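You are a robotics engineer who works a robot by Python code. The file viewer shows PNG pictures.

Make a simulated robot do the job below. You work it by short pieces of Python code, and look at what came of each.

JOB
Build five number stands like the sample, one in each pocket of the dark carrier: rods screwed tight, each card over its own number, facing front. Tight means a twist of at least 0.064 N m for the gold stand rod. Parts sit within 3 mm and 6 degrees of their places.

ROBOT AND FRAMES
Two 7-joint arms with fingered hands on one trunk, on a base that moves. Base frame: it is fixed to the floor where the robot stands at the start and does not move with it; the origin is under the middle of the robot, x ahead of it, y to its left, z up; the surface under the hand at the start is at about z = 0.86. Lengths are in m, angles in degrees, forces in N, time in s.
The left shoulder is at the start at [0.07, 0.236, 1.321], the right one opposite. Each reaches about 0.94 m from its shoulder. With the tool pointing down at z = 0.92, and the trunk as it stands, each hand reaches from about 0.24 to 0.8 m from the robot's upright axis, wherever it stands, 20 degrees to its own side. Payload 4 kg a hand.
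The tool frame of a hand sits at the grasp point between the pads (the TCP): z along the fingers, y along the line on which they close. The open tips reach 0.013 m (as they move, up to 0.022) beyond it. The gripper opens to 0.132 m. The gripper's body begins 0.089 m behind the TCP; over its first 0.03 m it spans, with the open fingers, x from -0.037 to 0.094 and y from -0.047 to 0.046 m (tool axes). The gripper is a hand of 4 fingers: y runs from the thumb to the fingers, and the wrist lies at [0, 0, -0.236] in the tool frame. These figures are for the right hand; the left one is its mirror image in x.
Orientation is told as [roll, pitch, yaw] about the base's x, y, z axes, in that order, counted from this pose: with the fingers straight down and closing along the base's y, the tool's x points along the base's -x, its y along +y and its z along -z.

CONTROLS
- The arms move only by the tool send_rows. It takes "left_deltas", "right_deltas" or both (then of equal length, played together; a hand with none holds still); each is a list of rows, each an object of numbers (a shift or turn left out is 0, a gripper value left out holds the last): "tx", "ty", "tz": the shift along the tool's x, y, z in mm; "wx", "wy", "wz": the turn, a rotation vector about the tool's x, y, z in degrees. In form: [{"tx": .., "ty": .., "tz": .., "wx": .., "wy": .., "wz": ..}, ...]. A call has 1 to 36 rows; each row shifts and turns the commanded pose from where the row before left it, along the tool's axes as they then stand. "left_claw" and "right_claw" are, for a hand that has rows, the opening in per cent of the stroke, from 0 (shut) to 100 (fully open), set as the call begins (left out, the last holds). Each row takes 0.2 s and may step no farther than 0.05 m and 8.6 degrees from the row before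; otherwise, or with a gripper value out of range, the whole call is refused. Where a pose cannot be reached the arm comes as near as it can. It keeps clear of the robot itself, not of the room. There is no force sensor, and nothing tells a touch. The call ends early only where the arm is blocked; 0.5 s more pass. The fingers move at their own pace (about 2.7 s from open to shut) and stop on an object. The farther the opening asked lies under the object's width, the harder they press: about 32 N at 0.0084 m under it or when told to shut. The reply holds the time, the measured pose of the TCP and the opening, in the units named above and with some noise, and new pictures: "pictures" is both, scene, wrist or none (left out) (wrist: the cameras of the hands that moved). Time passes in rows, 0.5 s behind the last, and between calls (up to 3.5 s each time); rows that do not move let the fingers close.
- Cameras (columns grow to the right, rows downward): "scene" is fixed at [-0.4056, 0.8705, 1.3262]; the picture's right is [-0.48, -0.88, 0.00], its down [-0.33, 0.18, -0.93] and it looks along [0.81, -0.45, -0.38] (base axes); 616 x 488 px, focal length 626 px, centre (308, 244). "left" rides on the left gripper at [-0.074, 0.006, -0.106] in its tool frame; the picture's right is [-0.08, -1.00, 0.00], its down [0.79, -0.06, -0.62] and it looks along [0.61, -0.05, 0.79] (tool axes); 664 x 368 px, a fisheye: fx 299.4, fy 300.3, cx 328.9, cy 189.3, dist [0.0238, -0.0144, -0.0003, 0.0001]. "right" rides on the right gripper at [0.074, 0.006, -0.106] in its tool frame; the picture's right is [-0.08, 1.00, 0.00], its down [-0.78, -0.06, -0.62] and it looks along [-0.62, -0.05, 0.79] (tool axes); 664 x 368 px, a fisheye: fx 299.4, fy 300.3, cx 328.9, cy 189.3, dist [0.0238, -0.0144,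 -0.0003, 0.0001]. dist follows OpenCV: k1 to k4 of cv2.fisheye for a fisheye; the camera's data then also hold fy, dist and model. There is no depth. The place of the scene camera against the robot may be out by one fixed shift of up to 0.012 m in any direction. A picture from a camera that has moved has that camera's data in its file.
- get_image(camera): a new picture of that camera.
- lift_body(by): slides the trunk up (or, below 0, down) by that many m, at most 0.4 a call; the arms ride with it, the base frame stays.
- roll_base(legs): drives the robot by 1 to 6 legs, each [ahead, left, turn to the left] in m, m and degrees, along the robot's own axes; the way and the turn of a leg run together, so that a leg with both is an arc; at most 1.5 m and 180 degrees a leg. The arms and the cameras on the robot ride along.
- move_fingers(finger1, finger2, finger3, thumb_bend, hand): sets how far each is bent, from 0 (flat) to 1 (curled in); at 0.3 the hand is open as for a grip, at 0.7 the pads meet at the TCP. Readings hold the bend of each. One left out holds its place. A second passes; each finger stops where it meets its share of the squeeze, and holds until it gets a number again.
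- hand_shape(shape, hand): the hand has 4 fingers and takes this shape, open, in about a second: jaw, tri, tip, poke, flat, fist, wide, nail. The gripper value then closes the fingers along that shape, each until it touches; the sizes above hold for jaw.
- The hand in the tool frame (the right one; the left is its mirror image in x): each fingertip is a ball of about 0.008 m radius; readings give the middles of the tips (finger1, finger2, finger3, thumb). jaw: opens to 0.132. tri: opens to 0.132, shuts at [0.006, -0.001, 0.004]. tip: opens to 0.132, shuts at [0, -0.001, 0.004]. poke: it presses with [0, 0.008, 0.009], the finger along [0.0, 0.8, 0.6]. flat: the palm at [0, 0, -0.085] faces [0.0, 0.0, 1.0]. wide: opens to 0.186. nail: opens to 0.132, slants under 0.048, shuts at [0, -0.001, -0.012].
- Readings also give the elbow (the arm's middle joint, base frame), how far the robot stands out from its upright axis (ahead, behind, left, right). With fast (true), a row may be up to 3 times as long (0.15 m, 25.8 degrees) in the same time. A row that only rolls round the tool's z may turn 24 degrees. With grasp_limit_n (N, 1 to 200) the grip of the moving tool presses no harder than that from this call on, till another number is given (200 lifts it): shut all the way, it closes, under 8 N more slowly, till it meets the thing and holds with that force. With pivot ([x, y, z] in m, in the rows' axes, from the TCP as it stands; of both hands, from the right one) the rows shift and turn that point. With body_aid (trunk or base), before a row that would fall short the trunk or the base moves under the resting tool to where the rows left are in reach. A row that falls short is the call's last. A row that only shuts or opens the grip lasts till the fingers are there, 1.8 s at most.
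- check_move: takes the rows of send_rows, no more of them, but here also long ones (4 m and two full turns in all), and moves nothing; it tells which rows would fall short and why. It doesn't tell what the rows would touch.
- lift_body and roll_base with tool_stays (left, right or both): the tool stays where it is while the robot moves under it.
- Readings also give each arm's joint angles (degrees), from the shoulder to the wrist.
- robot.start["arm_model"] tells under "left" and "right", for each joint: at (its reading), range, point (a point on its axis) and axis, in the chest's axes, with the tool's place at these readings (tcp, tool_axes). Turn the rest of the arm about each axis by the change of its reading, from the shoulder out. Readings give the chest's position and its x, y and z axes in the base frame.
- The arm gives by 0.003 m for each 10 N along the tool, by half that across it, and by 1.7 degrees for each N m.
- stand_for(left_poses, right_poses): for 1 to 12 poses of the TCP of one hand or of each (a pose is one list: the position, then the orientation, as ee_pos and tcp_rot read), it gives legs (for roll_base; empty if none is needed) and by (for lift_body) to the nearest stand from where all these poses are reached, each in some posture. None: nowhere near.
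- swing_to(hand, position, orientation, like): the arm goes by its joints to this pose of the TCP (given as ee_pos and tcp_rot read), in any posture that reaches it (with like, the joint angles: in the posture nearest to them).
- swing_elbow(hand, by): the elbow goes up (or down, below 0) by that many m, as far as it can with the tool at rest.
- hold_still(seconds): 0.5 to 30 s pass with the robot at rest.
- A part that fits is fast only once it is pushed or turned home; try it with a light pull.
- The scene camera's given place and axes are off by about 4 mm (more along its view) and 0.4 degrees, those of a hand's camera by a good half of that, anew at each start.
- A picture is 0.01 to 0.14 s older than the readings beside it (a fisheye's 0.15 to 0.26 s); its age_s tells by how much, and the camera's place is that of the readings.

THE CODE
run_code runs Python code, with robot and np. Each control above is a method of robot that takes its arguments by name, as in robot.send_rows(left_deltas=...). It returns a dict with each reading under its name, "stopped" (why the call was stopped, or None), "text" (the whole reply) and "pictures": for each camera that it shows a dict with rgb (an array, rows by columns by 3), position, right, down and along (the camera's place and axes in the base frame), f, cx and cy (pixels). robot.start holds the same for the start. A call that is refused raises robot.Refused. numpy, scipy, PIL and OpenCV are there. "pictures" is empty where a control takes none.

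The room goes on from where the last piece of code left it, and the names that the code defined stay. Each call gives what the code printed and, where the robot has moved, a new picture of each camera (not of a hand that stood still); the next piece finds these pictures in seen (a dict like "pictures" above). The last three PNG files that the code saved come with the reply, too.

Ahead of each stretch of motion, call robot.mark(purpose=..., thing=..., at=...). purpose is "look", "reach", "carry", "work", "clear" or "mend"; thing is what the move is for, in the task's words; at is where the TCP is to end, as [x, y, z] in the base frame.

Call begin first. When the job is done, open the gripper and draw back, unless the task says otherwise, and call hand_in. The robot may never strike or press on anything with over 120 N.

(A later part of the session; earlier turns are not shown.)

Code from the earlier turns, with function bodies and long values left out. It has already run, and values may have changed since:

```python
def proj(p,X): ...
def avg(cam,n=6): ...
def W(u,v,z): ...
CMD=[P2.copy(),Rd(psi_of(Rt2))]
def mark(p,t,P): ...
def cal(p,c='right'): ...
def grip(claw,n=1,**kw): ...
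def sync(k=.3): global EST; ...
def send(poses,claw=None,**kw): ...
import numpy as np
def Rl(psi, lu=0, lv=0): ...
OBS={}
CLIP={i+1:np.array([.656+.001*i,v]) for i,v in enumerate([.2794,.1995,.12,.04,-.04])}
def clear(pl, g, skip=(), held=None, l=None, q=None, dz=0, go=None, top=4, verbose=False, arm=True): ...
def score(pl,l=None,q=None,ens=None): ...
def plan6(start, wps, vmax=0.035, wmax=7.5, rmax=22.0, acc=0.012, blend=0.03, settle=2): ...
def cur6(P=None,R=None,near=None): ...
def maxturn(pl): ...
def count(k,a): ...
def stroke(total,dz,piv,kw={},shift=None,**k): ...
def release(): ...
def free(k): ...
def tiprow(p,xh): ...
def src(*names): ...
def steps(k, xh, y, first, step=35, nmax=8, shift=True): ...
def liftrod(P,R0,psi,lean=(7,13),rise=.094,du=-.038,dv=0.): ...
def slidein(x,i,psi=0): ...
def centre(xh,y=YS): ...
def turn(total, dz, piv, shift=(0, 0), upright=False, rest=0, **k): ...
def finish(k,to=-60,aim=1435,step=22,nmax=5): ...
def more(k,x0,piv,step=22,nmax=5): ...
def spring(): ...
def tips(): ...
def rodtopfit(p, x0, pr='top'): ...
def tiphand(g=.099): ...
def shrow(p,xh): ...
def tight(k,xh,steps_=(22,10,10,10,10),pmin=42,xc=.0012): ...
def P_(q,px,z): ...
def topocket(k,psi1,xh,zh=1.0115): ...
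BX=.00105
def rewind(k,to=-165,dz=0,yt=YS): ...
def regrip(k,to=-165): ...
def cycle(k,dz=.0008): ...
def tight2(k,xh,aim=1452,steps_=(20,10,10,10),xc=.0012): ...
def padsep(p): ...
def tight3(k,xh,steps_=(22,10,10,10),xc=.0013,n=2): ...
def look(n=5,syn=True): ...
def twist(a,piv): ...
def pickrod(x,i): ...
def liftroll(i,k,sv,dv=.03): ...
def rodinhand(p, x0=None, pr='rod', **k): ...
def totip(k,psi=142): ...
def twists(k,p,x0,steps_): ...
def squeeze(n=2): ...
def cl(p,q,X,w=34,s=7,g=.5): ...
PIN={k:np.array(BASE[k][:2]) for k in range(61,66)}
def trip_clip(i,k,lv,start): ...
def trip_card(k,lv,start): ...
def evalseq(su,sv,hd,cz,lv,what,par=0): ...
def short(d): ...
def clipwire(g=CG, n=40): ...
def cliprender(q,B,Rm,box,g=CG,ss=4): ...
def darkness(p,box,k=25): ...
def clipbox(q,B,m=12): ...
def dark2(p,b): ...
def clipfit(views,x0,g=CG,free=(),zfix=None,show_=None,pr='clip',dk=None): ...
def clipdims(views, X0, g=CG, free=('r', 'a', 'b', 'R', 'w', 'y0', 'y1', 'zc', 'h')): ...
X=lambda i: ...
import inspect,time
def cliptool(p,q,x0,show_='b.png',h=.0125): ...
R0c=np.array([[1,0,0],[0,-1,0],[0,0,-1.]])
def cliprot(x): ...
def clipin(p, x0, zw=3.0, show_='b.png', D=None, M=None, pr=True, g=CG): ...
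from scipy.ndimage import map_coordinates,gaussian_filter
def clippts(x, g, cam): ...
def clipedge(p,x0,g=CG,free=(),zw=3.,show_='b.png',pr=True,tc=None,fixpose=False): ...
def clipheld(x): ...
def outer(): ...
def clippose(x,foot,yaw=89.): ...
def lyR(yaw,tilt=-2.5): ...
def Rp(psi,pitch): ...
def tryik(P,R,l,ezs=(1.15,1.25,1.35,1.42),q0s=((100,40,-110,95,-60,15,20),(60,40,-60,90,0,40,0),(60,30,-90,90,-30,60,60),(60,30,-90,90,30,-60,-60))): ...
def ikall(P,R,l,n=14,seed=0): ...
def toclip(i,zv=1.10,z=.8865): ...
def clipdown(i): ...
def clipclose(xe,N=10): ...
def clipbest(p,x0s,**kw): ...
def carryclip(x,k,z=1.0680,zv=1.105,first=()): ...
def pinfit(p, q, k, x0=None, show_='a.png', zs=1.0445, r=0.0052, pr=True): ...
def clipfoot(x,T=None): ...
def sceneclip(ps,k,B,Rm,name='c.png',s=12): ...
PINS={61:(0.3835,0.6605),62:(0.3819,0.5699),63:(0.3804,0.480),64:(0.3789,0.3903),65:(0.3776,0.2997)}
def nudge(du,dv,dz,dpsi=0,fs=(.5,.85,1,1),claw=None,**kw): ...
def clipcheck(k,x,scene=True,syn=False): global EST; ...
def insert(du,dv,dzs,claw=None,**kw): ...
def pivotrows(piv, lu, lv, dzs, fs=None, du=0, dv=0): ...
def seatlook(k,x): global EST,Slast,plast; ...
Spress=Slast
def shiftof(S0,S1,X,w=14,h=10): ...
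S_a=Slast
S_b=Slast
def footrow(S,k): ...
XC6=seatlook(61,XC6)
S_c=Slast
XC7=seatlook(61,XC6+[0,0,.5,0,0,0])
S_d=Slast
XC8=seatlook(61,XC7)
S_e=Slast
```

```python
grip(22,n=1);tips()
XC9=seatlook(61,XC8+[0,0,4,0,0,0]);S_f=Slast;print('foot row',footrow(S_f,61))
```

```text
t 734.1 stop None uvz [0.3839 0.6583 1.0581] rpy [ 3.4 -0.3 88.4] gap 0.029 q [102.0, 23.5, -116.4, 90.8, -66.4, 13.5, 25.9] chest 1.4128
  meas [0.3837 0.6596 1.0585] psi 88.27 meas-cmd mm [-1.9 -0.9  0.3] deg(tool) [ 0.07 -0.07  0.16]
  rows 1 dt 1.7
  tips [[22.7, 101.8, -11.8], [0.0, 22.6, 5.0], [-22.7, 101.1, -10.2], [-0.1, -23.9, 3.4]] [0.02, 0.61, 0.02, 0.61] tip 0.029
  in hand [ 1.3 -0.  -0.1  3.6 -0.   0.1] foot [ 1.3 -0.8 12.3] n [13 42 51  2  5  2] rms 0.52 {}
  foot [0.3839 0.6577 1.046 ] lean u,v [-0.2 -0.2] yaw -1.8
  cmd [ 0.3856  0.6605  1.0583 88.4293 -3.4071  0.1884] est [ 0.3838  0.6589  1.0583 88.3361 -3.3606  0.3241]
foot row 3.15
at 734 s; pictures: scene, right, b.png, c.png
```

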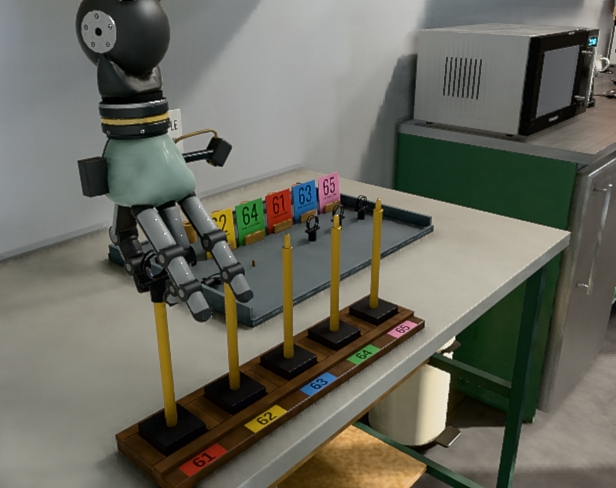

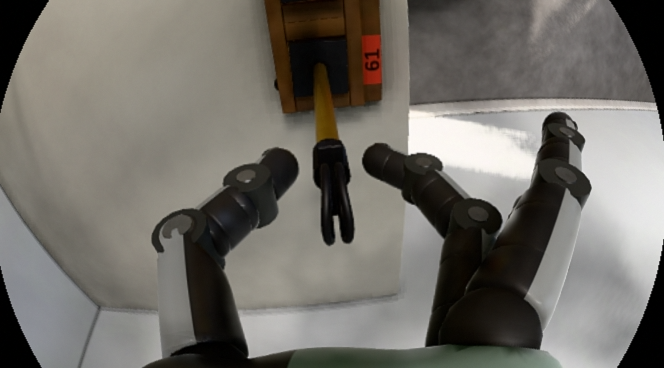

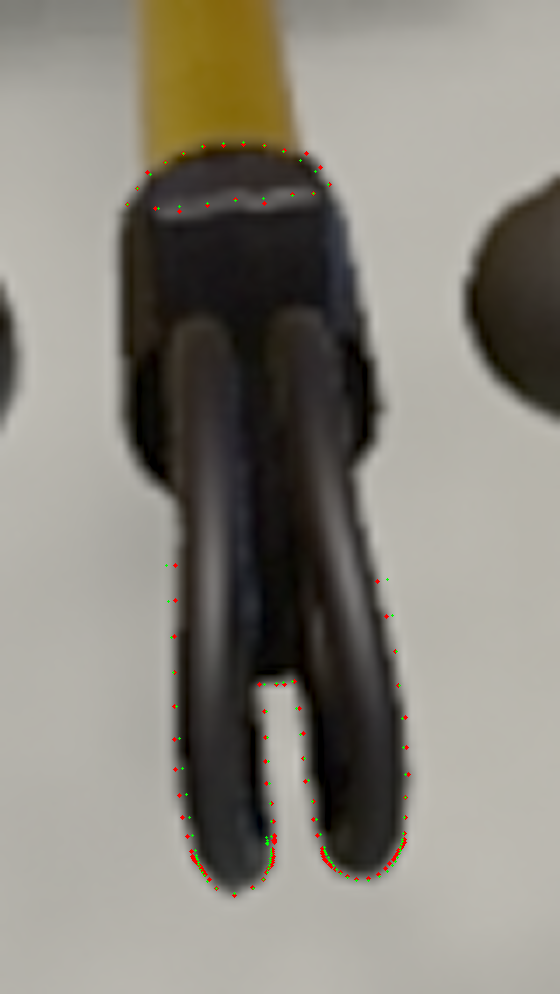

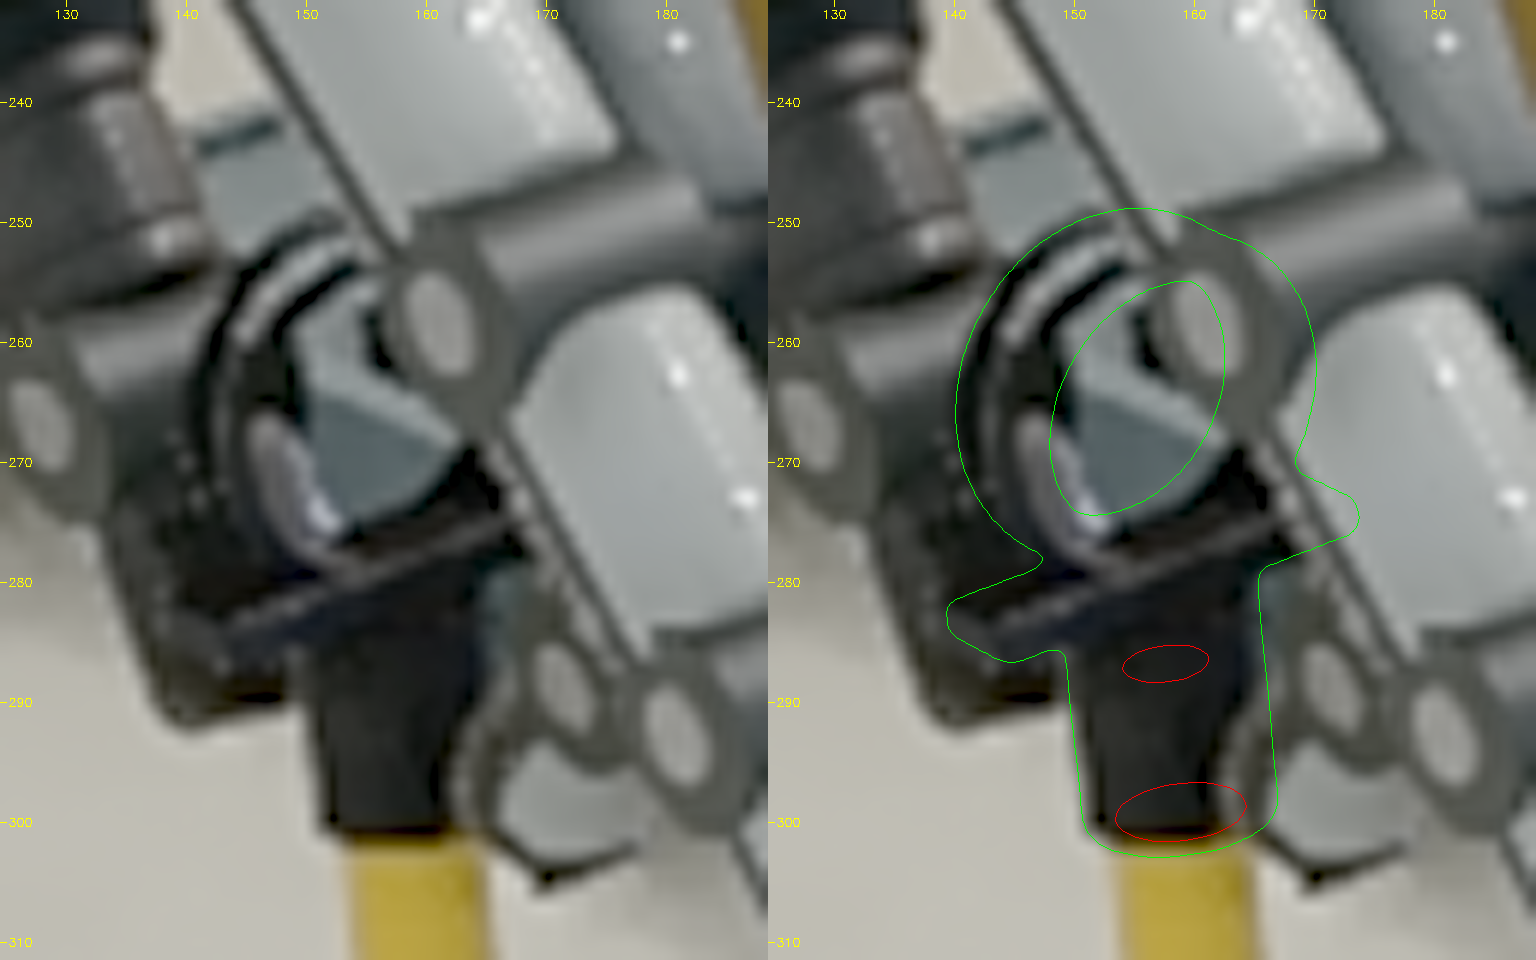

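```python
def clipon(k):
    b=PIN[k];OBS[f'K{k}s']=('c',np.array(b),.0077,1.044,1.068);OBS[f'K{k}r']=('b',np.array([*b,1.081]),np.array([.0055,.0175,.016]),np.eye(3))
PIN[61]=np.array([.3846,.6585]);clipon(61);sync(1)
CLIP[3]=np.array([.6565,.1187])
def toclip(i,zv=1.125,z=.8872):
    s=cur6();Rg=Rl(90.3);e=cur6(W(*CLIP[i],z)-Rg@np.array([BX,.0003,0]),Rg);d=e[:2]-s[:2];f=min(.6,(.50-s[0])/d[0])
    wps=[(s[0],s[1],zv+.005,*s[3:]),(*(s[:2]+f*d),zv-.01,*e[3:]),(e[0],e[1],.975,*e[3:]),(e[0],e[1],.93,*e[3:]),tuple(e)]
    return plan6(s,wps,vmax=.04,acc=.010,blend=.025)
pl=toclip(3);print(len(pl));clear(pl,.03,held=tiphand(),go=.132,top=7);sc_=score(pl);print(sc_)
```

```text
26
  model0: err 0 margin 8 (j5) elbow z 1.383..1.516 end [0.444 0.054 1.383] [  84   80 -130   69  -46   14  -48] dq 8
  model1: err 0 margin 6 (j5) elbow z 1.378..1.523 end [0.441 0.05  1.378] [  76   81 -120   68  -48   13  -50] dq 7
  gaps: trayfloor 5 (f1 at [0.657 0.12  0.887]); clip3 6 (thumb at [0.657 0.12  0.919]); K61s 7 (thumb at [0.384 0.659 1.063]); K61r 9 (thumb at [0.384 0.659 1.071]); P61 10 (thumb at [0.384 0.659 1.063]); table 11 (f1 at [0.657 0.12  0.887]); R61 12 (thumb at [0.384 0.659 1.063]); shelf 42 (arm at [0.476 0.476 1.118])
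(array([0.0423, 0.0431, 0.0404]), array([7.8073, 6.1856, 6.612 ]), array([0., 0., 0.]), array([1.3834, 1.3776, 1.3851]))
at 734 s; pictures: none, as the robot has not moved
```

```python
mark('reach','clip',pl[-1][0])
send(pl,24);tips()
p,q,xe=clipdown(3);pG8,qG8=p,q
S=avg('scene',10);S_g=S;sceneclip(S,61,W(*PINS[61],1.0448),Rl(89)@R0c);print(footrow(S,61))
```

```text
t 740.1 stop None uvz [0.6581 0.1196 0.8886] rpy [ 0.3  0.1 90.3] gap 0.0324 q [80.0, 80.2, -124.4, 68.2, -47.6, 13.5, -49.4] chest 1.4111
  meas [0.6599 0.121  0.8879] psi 90.1 meas-cmd mm [3.1 1.3 0.7] deg(tool) [-0.27  0.09  0.2 ]
  rows 26 dt 6.0
  tips [[22.7, 101.8, -11.8], [-0.1, 24.0, 5.5], [-23.1, 102.1, -12.3], [0.7, -25.0, 4.2]] [0.02, 0.6, 0.01, 0.6] tip 0.0324
  in hand [ 0.8  2.5  5.7  0.1  0.1 -0.4] foot [ 0.8  2.4 18.2] n [11 53 43  2  5  2] rms 0.51 {}
  clip at [0.6568 0.1194 0.87   1.7033] tool [0.9 2.2 5.7] est [ 0.659   0.1203  0.8882 90.1986 -0.2836 -0.0961]
3.1
at 740 s; pictures: scene, right, b.png, c.png
```

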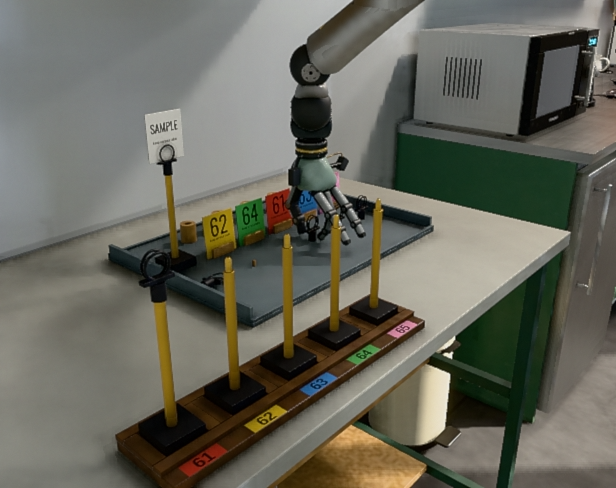

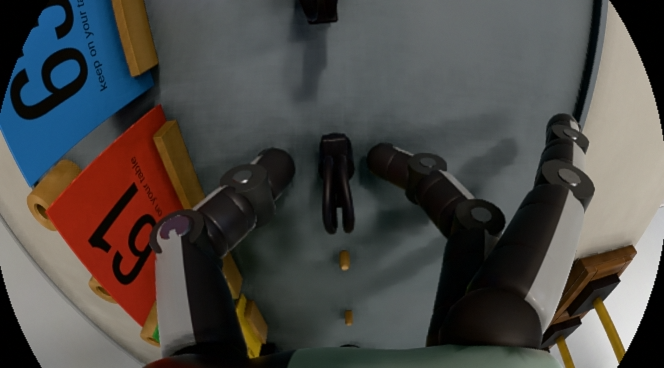

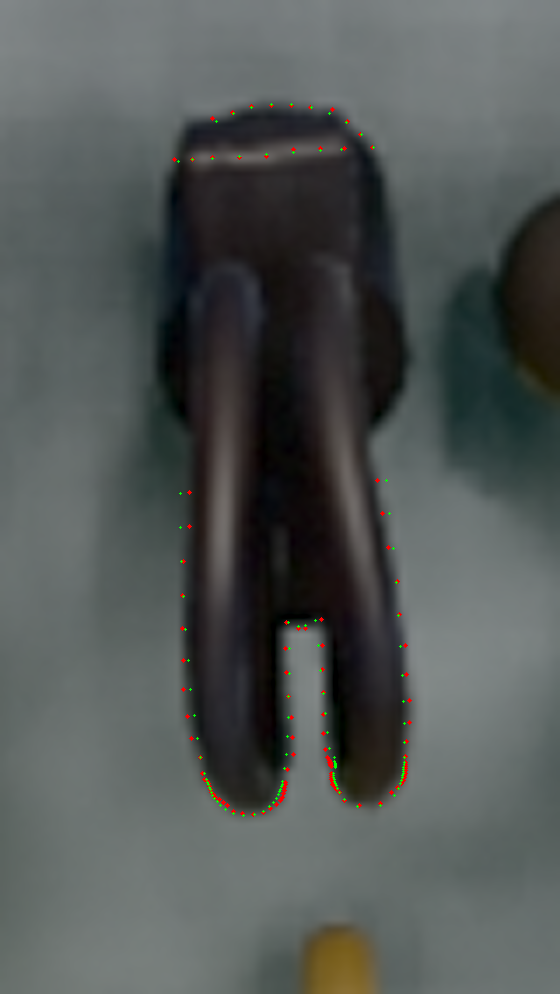

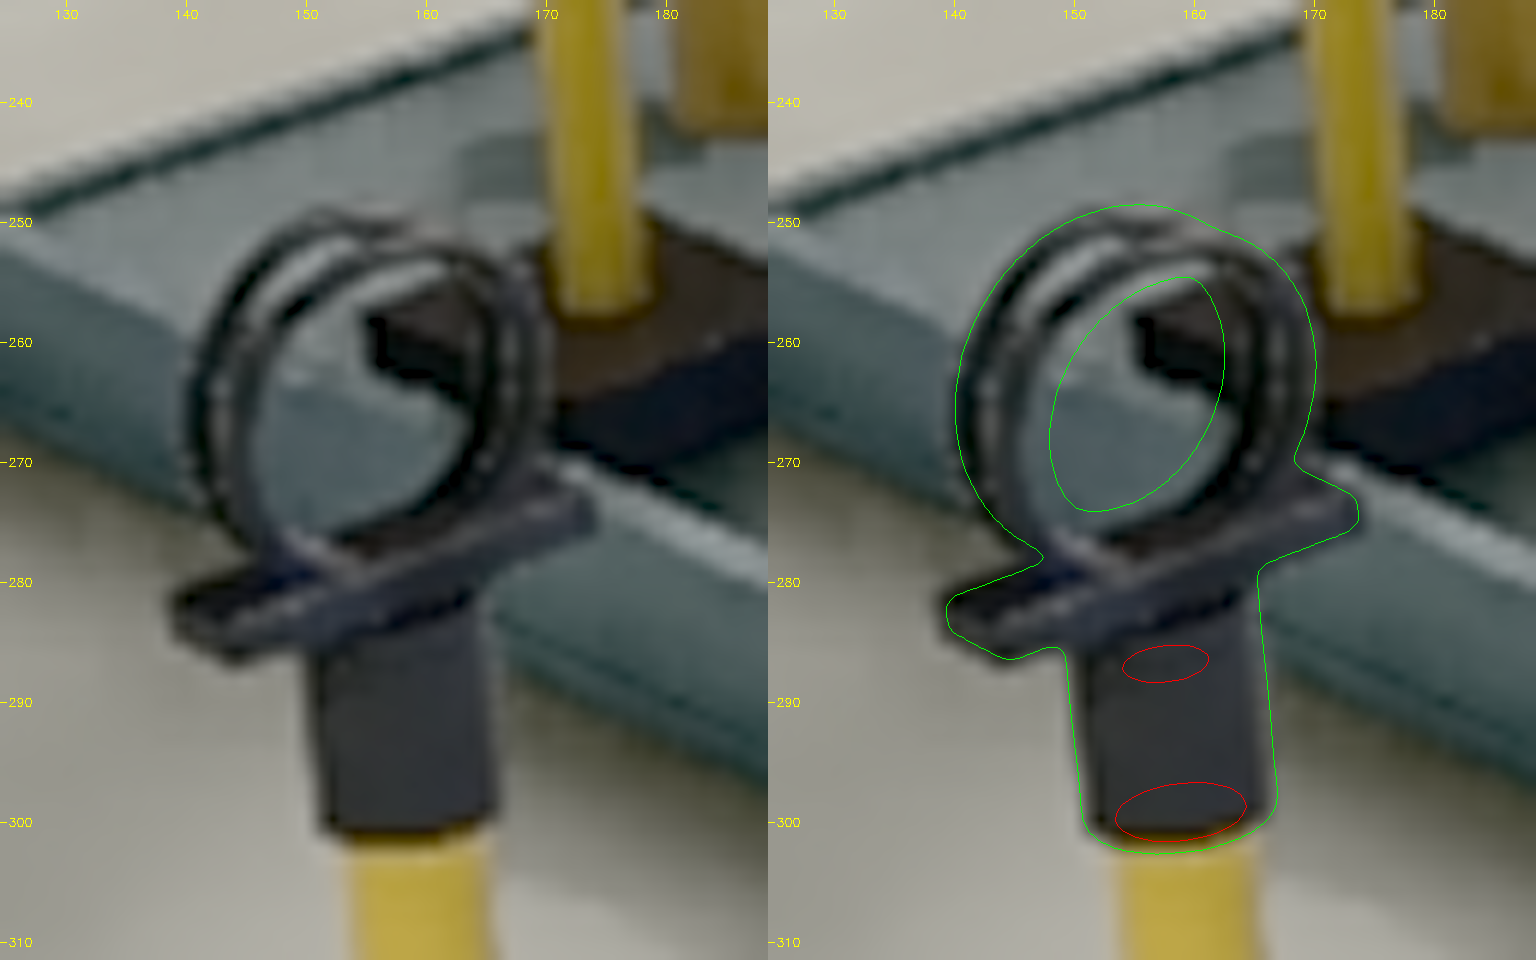

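```python
def clipclose(xe,N=8,k=.35):
    want=EST[1]@(np.array([xe[0]-1.0,xe[1]+.2,xe[2]-3.8])/1000);res=(EST[0]-CMD[0])*[1,1,0];d=want+(k*res if np.linalg.norm(res)>.0012 else 0)
    P,R=CMD[0]+d,CMD[1].copy();send([(P,R)]*4,0,grasp_limit_n=N);tips();p,q=look()
    return p,clipbest(p,[[1.,y,3.8,t,0,0] for y in(-1,.3) for t in(0,1.7,3.4)])
p,XC=clipclose(xe);pG9=p
```

```text
t 741.4 stop None uvz [0.6566 0.1209 0.8861] rpy [ 0.3  0.1 90.2] gap 0.0105 q [79.8, 80.2, -124.4, 68.6, -47.3, 13.3, -49.1] chest 1.4112
  meas [0.657  0.1228 0.8836] psi 90.08 meas-cmd mm [ 1.7  2.5 -2. ] deg(tool) [-0.2   0.01  0.19]
  rows 4 dt 1.3
  tips [[22.5, 102.8, -12.8], [-0.4, 14.1, 6.0], [-23.1, 102.1, -12.3], [-0.1, -16.7, 4.0]] [0.0, 0.66, 0.02, 0.67] tip 0.0105
  in hand [ 2.5  0.   3.8  0.9  0.5 -0.5] foot [ 2.6 -0.2 16.3] n [11 57 42  2  5  2] rms 0.5 {}
at 741 s; pictures: scene, right, b.png
```

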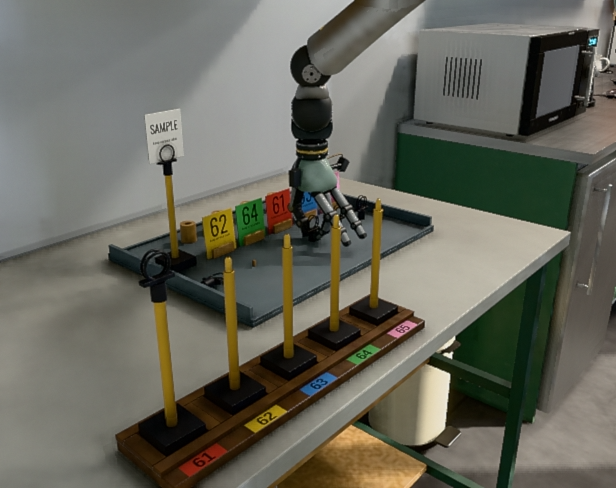

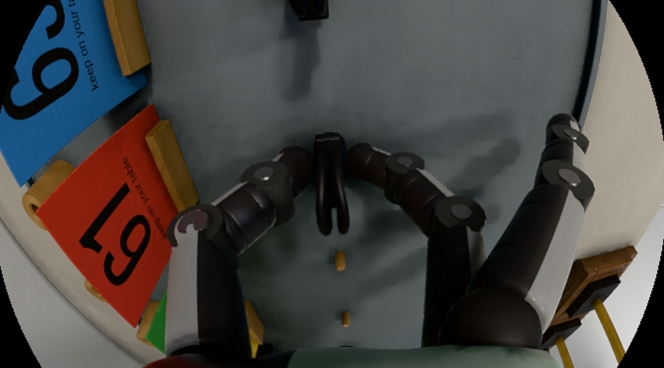

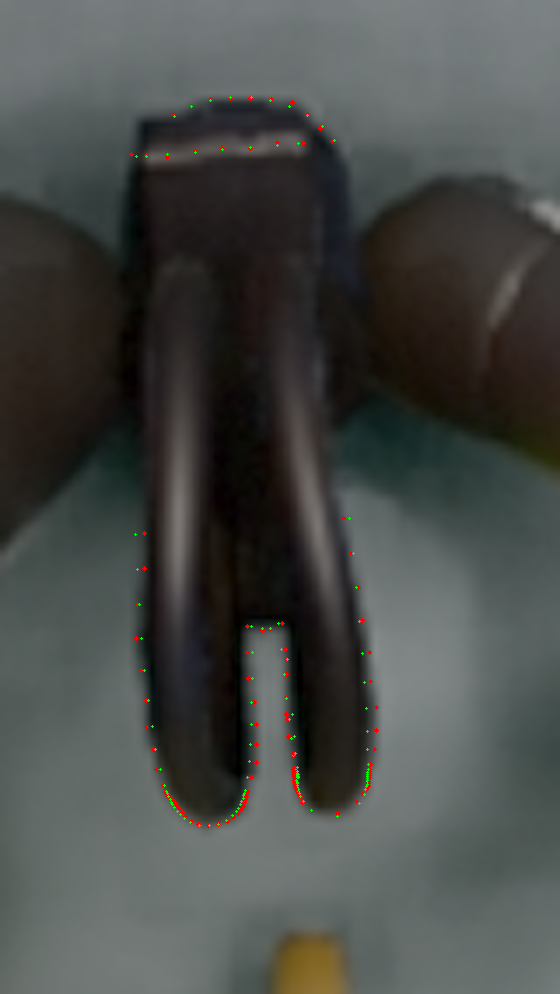

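```python
PIN[62]=np.array([.3832,.5680]);mark('carry','clip',clippose(XC,[*PIN[62],1.0445])[0])
P,R=CMD[0]+CMD[1]@np.array([.0011,0,0]),CMD[1].copy()
send([(P+[0,0,d],R) for d in(0,0,.0,.003,.009,.016,.022,.025)],0,grasp_limit_n=5);tips()
p,q=look();pG10=p;XC=clipbest(p,[[x_,y,3.8,t,0,0] for x_ in(1,2.5) for y in(-1,.3) for t in(1,3.4)])
```

```text
t 743.3 stop None uvz [0.6586 0.1192 0.9106] rpy [ 0.3  0.  90.2] gap 0.0117 q [83.4, 83.3, -122.3, 70.9, -52.7, 11.2, -51.5] chest 1.4111
  meas [0.6569 0.1183 0.9105] psi 90.17 meas-cmd mm [ 1.1 -1.3  0.1] deg(tool) [-0.21  0.12  0.06]
  rows 8 dt 1.9
  tips [[23.2, 89.6, -2.1], [0.2, 13.0, 4.1], [-23.0, 83.3, 2.0], [-0.1, -15.4, 3.1]] [0.14, 0.67, 0.21, 0.66] tip 0.0117
  in hand [ 2.1 -0.3  3.8  3.1 -0.5  0.1] foot [ 2.  -1.  16.3] n [10 41 43  2  5  2] rms 0.44 {}
at 743 s; pictures: scene, right, b.png
```

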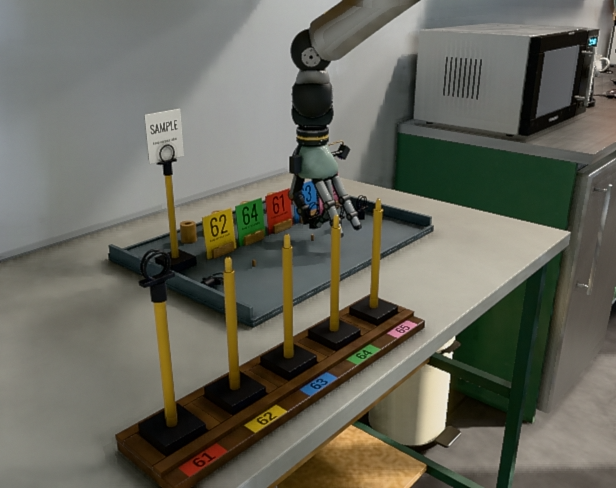

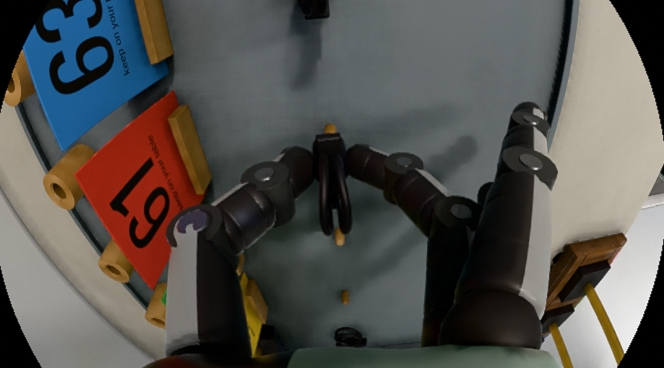

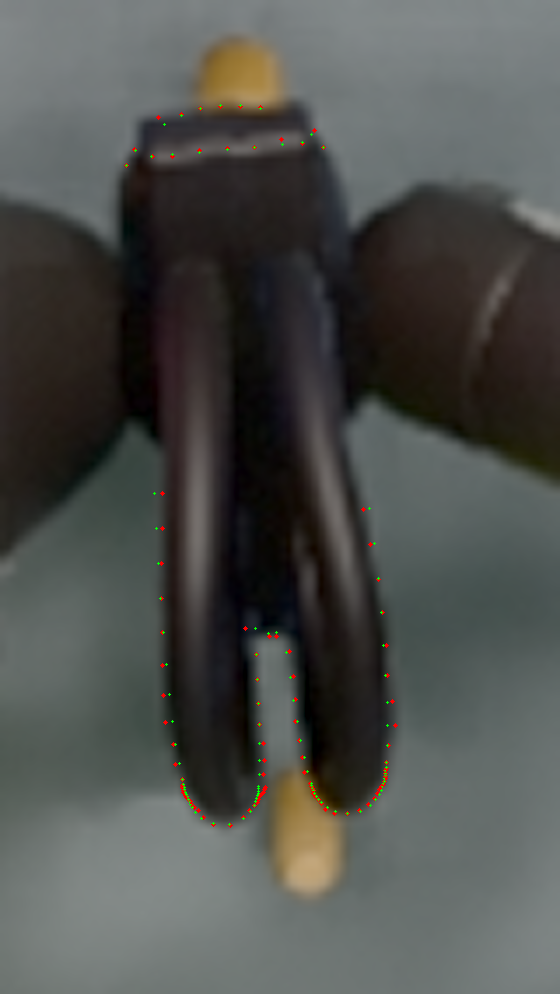

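```python
OBS.pop('clip3',None);OBS['peg3']=('c',np.array([.6568,.1194]),.003,.87,.88)
pl,T=carryclip(XC,62,z=1.0660);clear(pl,.012,held=np.vstack([clipheld(XC),outer()]),top=5);sc_=score(pl);print(sc_)
assert sc_[0].min()>.02 and sc_[1].min()>2
send(pl);tips()
XC2,ft,pin=clipcheck(62,XC)
```

```text
model0: err 2 margin 0 (j5) elbow z 1.387..1.508 end [0.469 0.312 1.494] [ 109   35 -119  109  -67   12   30] dq 15
  model1: err 0 margin 1 (j5) elbow z 1.387..1.497 end [0.472 0.309 1.484] [ 107   36 -116  109  -70   11   29] dq 35
  gaps: P62 2 (HELD at [0.383 0.57  1.082]); peg3 16 (HELD at [0.656 0.119 0.915]); R62 18 (HELD at [0.383 0.57  1.082]); card61 25 (thumb at [0.656 0.119 0.915]); trayfloor 27 (HELD at [0.656 0.119 0.915]); shelf 37 (arm at [0.43  0.493 1.105])
(array([0.0396, 0.0368, 0.0411]), array([0.    , 1.4584, 1.4722]), array([0.0022, 0.0004, 0.    ]), array([1.4938, 1.4836, 1.5006]))
Traceback (most recent call last):
  File "code305", line 3, in <module>
    assert sc_[0].min()>.02 and sc_[1].min()>2
           ^^^^^^^^^^^^^^^^^^^^^^^^^^^^^^^^^^^
AssertionError
at 743 s; pictures: none, as the robot has not moved
```

```python
def carryclip2(x,k,vias,z=1.0660,zv=1.098):
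    T=clippose(x,[*PIN[k],z]);e=cur6(*T);s=cur6();mid=lambda f:s[3:]+f*(e[3:]-s[3:])
    wps=[(*v,*mid((i+1)/len(vias))) for i,v in enumerate(vias)]+[(e[0],e[1],zv,*e[3:]),tuple(e)]
    return plan6(s,wps,vmax=.038,acc=.010,blend=.04),T
for vias in([(.645,.16,.935),(.52,.47,1.095)],[(.645,.16,.93),(.58,.36,1.0),(.50,.49,1.095)],[(.63,.17,.935),(.50,.40,1.095)],[(.62,.17,.93),(.52,.36,1.02),(.48,.47,1.095)]):
    pl,T=carryclip2(XC,62,vias);print(vias,len(pl));clear(pl,.012,held=np.vstack([clipheld(XC),outer()]),top=5);print(score(pl))
```

```text
[(0.645, 0.16, 0.935), (0.52, 0.47, 1.095)] 22
  model0: err 0 margin 5 (j5) elbow z 1.387..1.487 end [0.472 0.309 1.483] [ 107   36 -116  109  -70   11   29] dq 5
  model1: err 0 margin 8 (j5) elbow z 1.387..1.494 end [0.472 0.309 1.484] [ 107   36 -116  109  -70   11   29] dq 5
  gaps: P62 2 (HELD at [0.383 0.57  1.082]); peg3 14 (HELD at [0.655 0.123 0.913]); R62 18 (HELD at [0.383 0.57  1.082]); trayfloor 25 (HELD at [0.655 0.123 0.913]); card61 26 (thumb at [0.655 0.123 0.913]); shelf 33 (arm at [0.493 0.489 1.095])
(array([0.0335, 0.0344, 0.0336]), array([5.3992, 8.2237, 9.337 ]), array([0., 0., 0.]), array([1.4834, 1.4845, 1.4732]))
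[(0.645, 0.16, 0.93), (0.58, 0.36, 1.0), (0.5, 0.49, 1.095)] 22
  model0: err 0 margin 6 (j5) elbow z 1.386..1.485 end [0.473 0.309 1.482] [ 107   36 -116  109  -70   10   29] dq 4
  model1: err 0 margin 10 (j5) elbow z 1.386..1.498 end [0.471 0.31  1.489] [ 108   36 -118  109  -69   11   29] dq 4
  gaps: P62 2 (HELD at [0.383 0.57  1.082]); peg3 13 (HELD at [0.655 0.124 0.912]); R62 18 (HELD at [0.383 0.57  1.082]); trayfloor 24 (HELD at [0.655 0.124 0.912]); card61 26 (thumb at [0.655 0.124 0.912]); shelf 34 (arm at [0.465 0.514 1.096])
(array([0.0335, 0.0336, 0.0338]), array([ 5.7394,  9.6099, 11.0327]), array([0., 0., 0.]), array([1.4821, 1.4887, 1.4776]))
[(0.63, 0.17, 0.935), (0.5, 0.4, 1.095)] 22
  model0: err 0 margin 3 (j5) elbow z 1.387..1.491 end [0.472 0.31  1.485] [ 107   36 -117  109  -69   11   29] dq 6
  model1: err 0 margin 6 (j5) elbow z 1.387..1.485 end [0.474 0.308 1.476] [ 105   37 -114  109  -72   10   29] dq 7
  gaps: P62 2 (HELD at [0.383 0.57  1.082]); peg3 13 (HELD at [0.654 0.123 0.912]); R62 18 (HELD at [0.383 0.57  1.082]); trayfloor 24 (HELD at [0.654 0.123 0.912]); card61 27 (thumb at [0.654 0.123 0.912]); shelf 34 (arm at [0.438 0.491 1.097])
(array([0.0341, 0.0338, 0.0341]), array([2.5962, 5.6383, 6.6256]), array([0., 0., 0.]), array([1.4855, 1.4761, 1.479 ]))
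[(0.62, 0.17, 0.93), (0.52, 0.36, 1.02), (0.48, 0.47, 1.095)] 22
  model0: err 0 margin 5 (j5) elbow z 1.387..1.485 end [0.472 0.309 1.482] [ 107   36 -116  109  -70   11   29] dq 6
  model1: err 0 margin 8 (j5) elbow z 1.387..1.491 end [0.473 0.309 1.482] [ 106   36 -116  109  -70   10   29] dq 6
  gaps: P62 2 (HELD at [0.383 0.57  1.082]); peg3 13 (HELD at [0.654 0.123 0.912]); R62 18 (HELD at [0.383 0.57  1.082]); P63 19 (HELD at [0.485 0.451 1.081]); P64 19 (HELD at [0.499 0.417 1.059]); shelf 33 (arm at [0.45  0.501 1.096])
(array([0.0333, 0.0341, 0.0336]), array([5.2728, 8.3136, 9.3484]), array([0., 0., 0.]), array([1.4824, 1.4819, 1.4744]))
at 743 s; pictures: none, as the robot has not moved
```

```python
pl,T=carryclip2(XC,62,[(.645,.16,.93),(.58,.36,1.0),(.50,.49,1.095)],z=1.0665)
send(pl);tips()
XC2,ft,pin=clipcheck(62,XC)
```

```text
t 748.4 stop None uvz [0.3806 0.57   1.0827] rpy [ 3.   0.5 89.2] gap 0.0117 q [105.0, 37.4, -113.6, 109.6, -71.6, 9.2, 28.7] chest 1.4126
  meas [0.3804 0.571  1.0819] psi 89.02 meas-cmd mm [-2.7  0.9 -0.9] deg(tool) [ 0.17 -0.02  0.05]
  rows 22 dt 5.1
  tips [[23.2, 89.6, -2.1], [0.2, 13.0, 4.1], [-23.0, 83.3, 2.0], [-0.1, -15.4, 3.1]] [0.14, 0.67, 0.21, 0.66] tip 0.0117
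  in hand [ 1.9 -0.4  3.7  3.5 -0.6  0.2] foot [ 1.8 -1.2 16.2] n [ 6 41 44  2  5  2] rms 0.56 {}
  foot [0.3809 0.5686 1.066 ] lean u,v [-0.6 -0. ] yaw -1.1
  pin [0.3834 0.567  0.0047] n 56 8 rms 0.32
  pin - foot mm [ 2.6 -1.6]
  cmd [ 0.3831  0.5701  1.0828 89.0809 -3.0598 -0.4907] est [ 0.3805  0.5705  1.0823 89.1094 -2.9498 -0.4648]
at 748 s; pictures: scene, right, b.png, a.png, c.png
```

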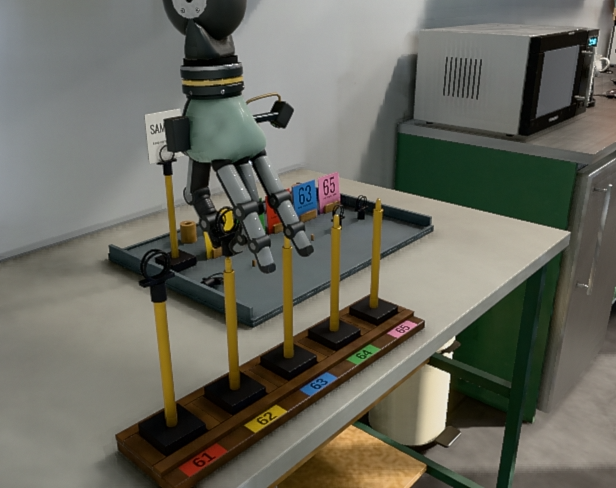

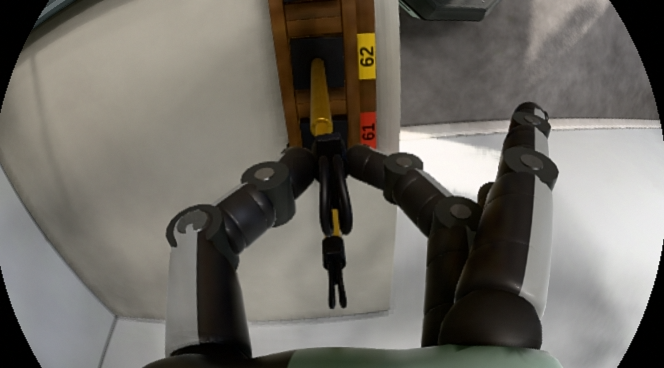

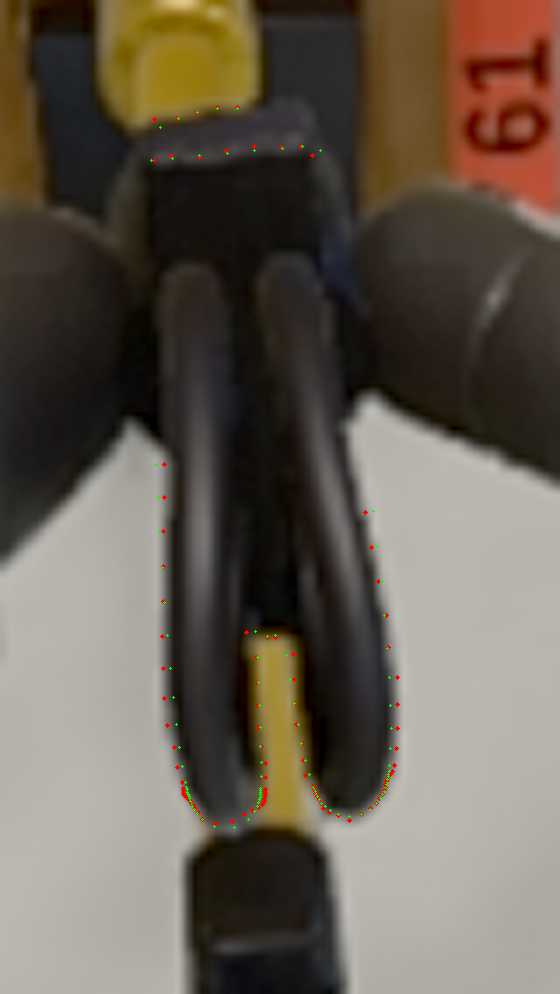

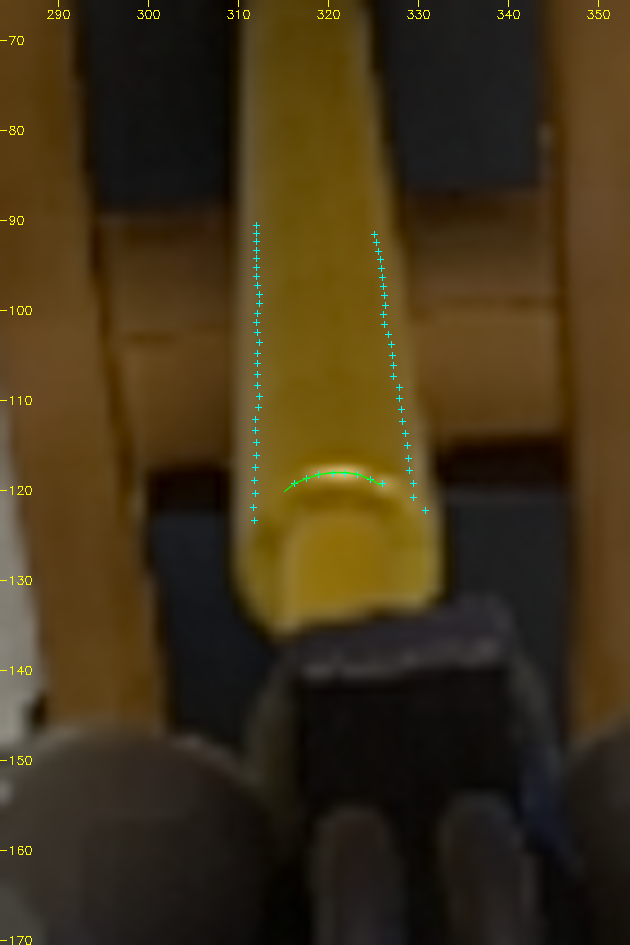

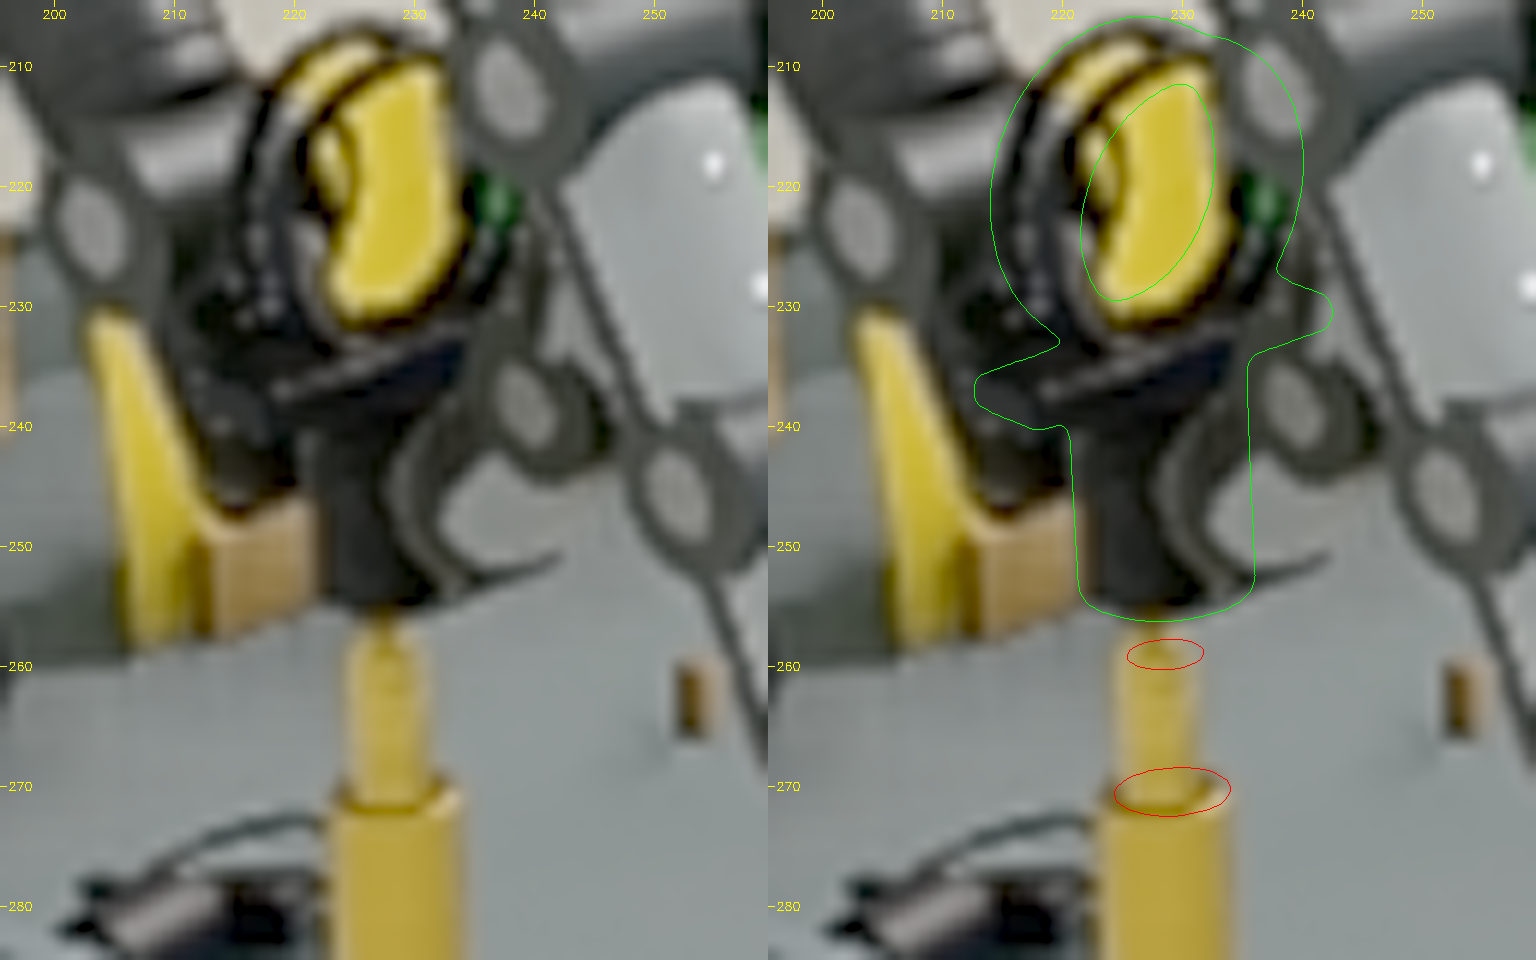

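```python
exec(inspect.getsource(pinfit).replace("(x[2]-.0003)*rim","(.0050)*rim"))
nudge(.0018,-.0008,-.0025,0,fs=(.6,.95,1))
XC2,ft,pin=clipcheck(62,XC2)
```

```text
t 749.1 stop None uvz [0.3825 0.5688 1.0796] rpy [ 2.9  0.5 89.2] gap 0.0117 q [106.0, 37.3, -115.2, 109.7, -70.4, 9.6, 28.7] chest 1.4116
  meas [0.3823 0.5697 1.0801] psi 89.16 meas-cmd mm [-2.6  0.4 -0.2] deg(tool) [ 0.15 -0.01 -0.09]
  rows 3 dt 0.7
  in hand [ 2.  -0.2  3.7  3.1 -0.3  0.1] foot [ 1.9 -0.9 16.2] n [ 7 42 43  2  5  2] rms 0.51 {}
  foot [0.3825 0.5672 1.0637] lean u,v [-0.2  0.3] yaw -0.9
  pin [0.3827 0.5677 0.0047] n 56 8 rms 0.35
  pin - foot mm [0.2 0.5]
  cmd [ 0.3849  0.5693  1.0803 89.0809 -3.0598 -0.4907] est [ 0.3824  0.5692  1.0798 89.181  -2.9076 -0.4723]
at 749 s; pictures: scene, b.png, a.png, c.png
```

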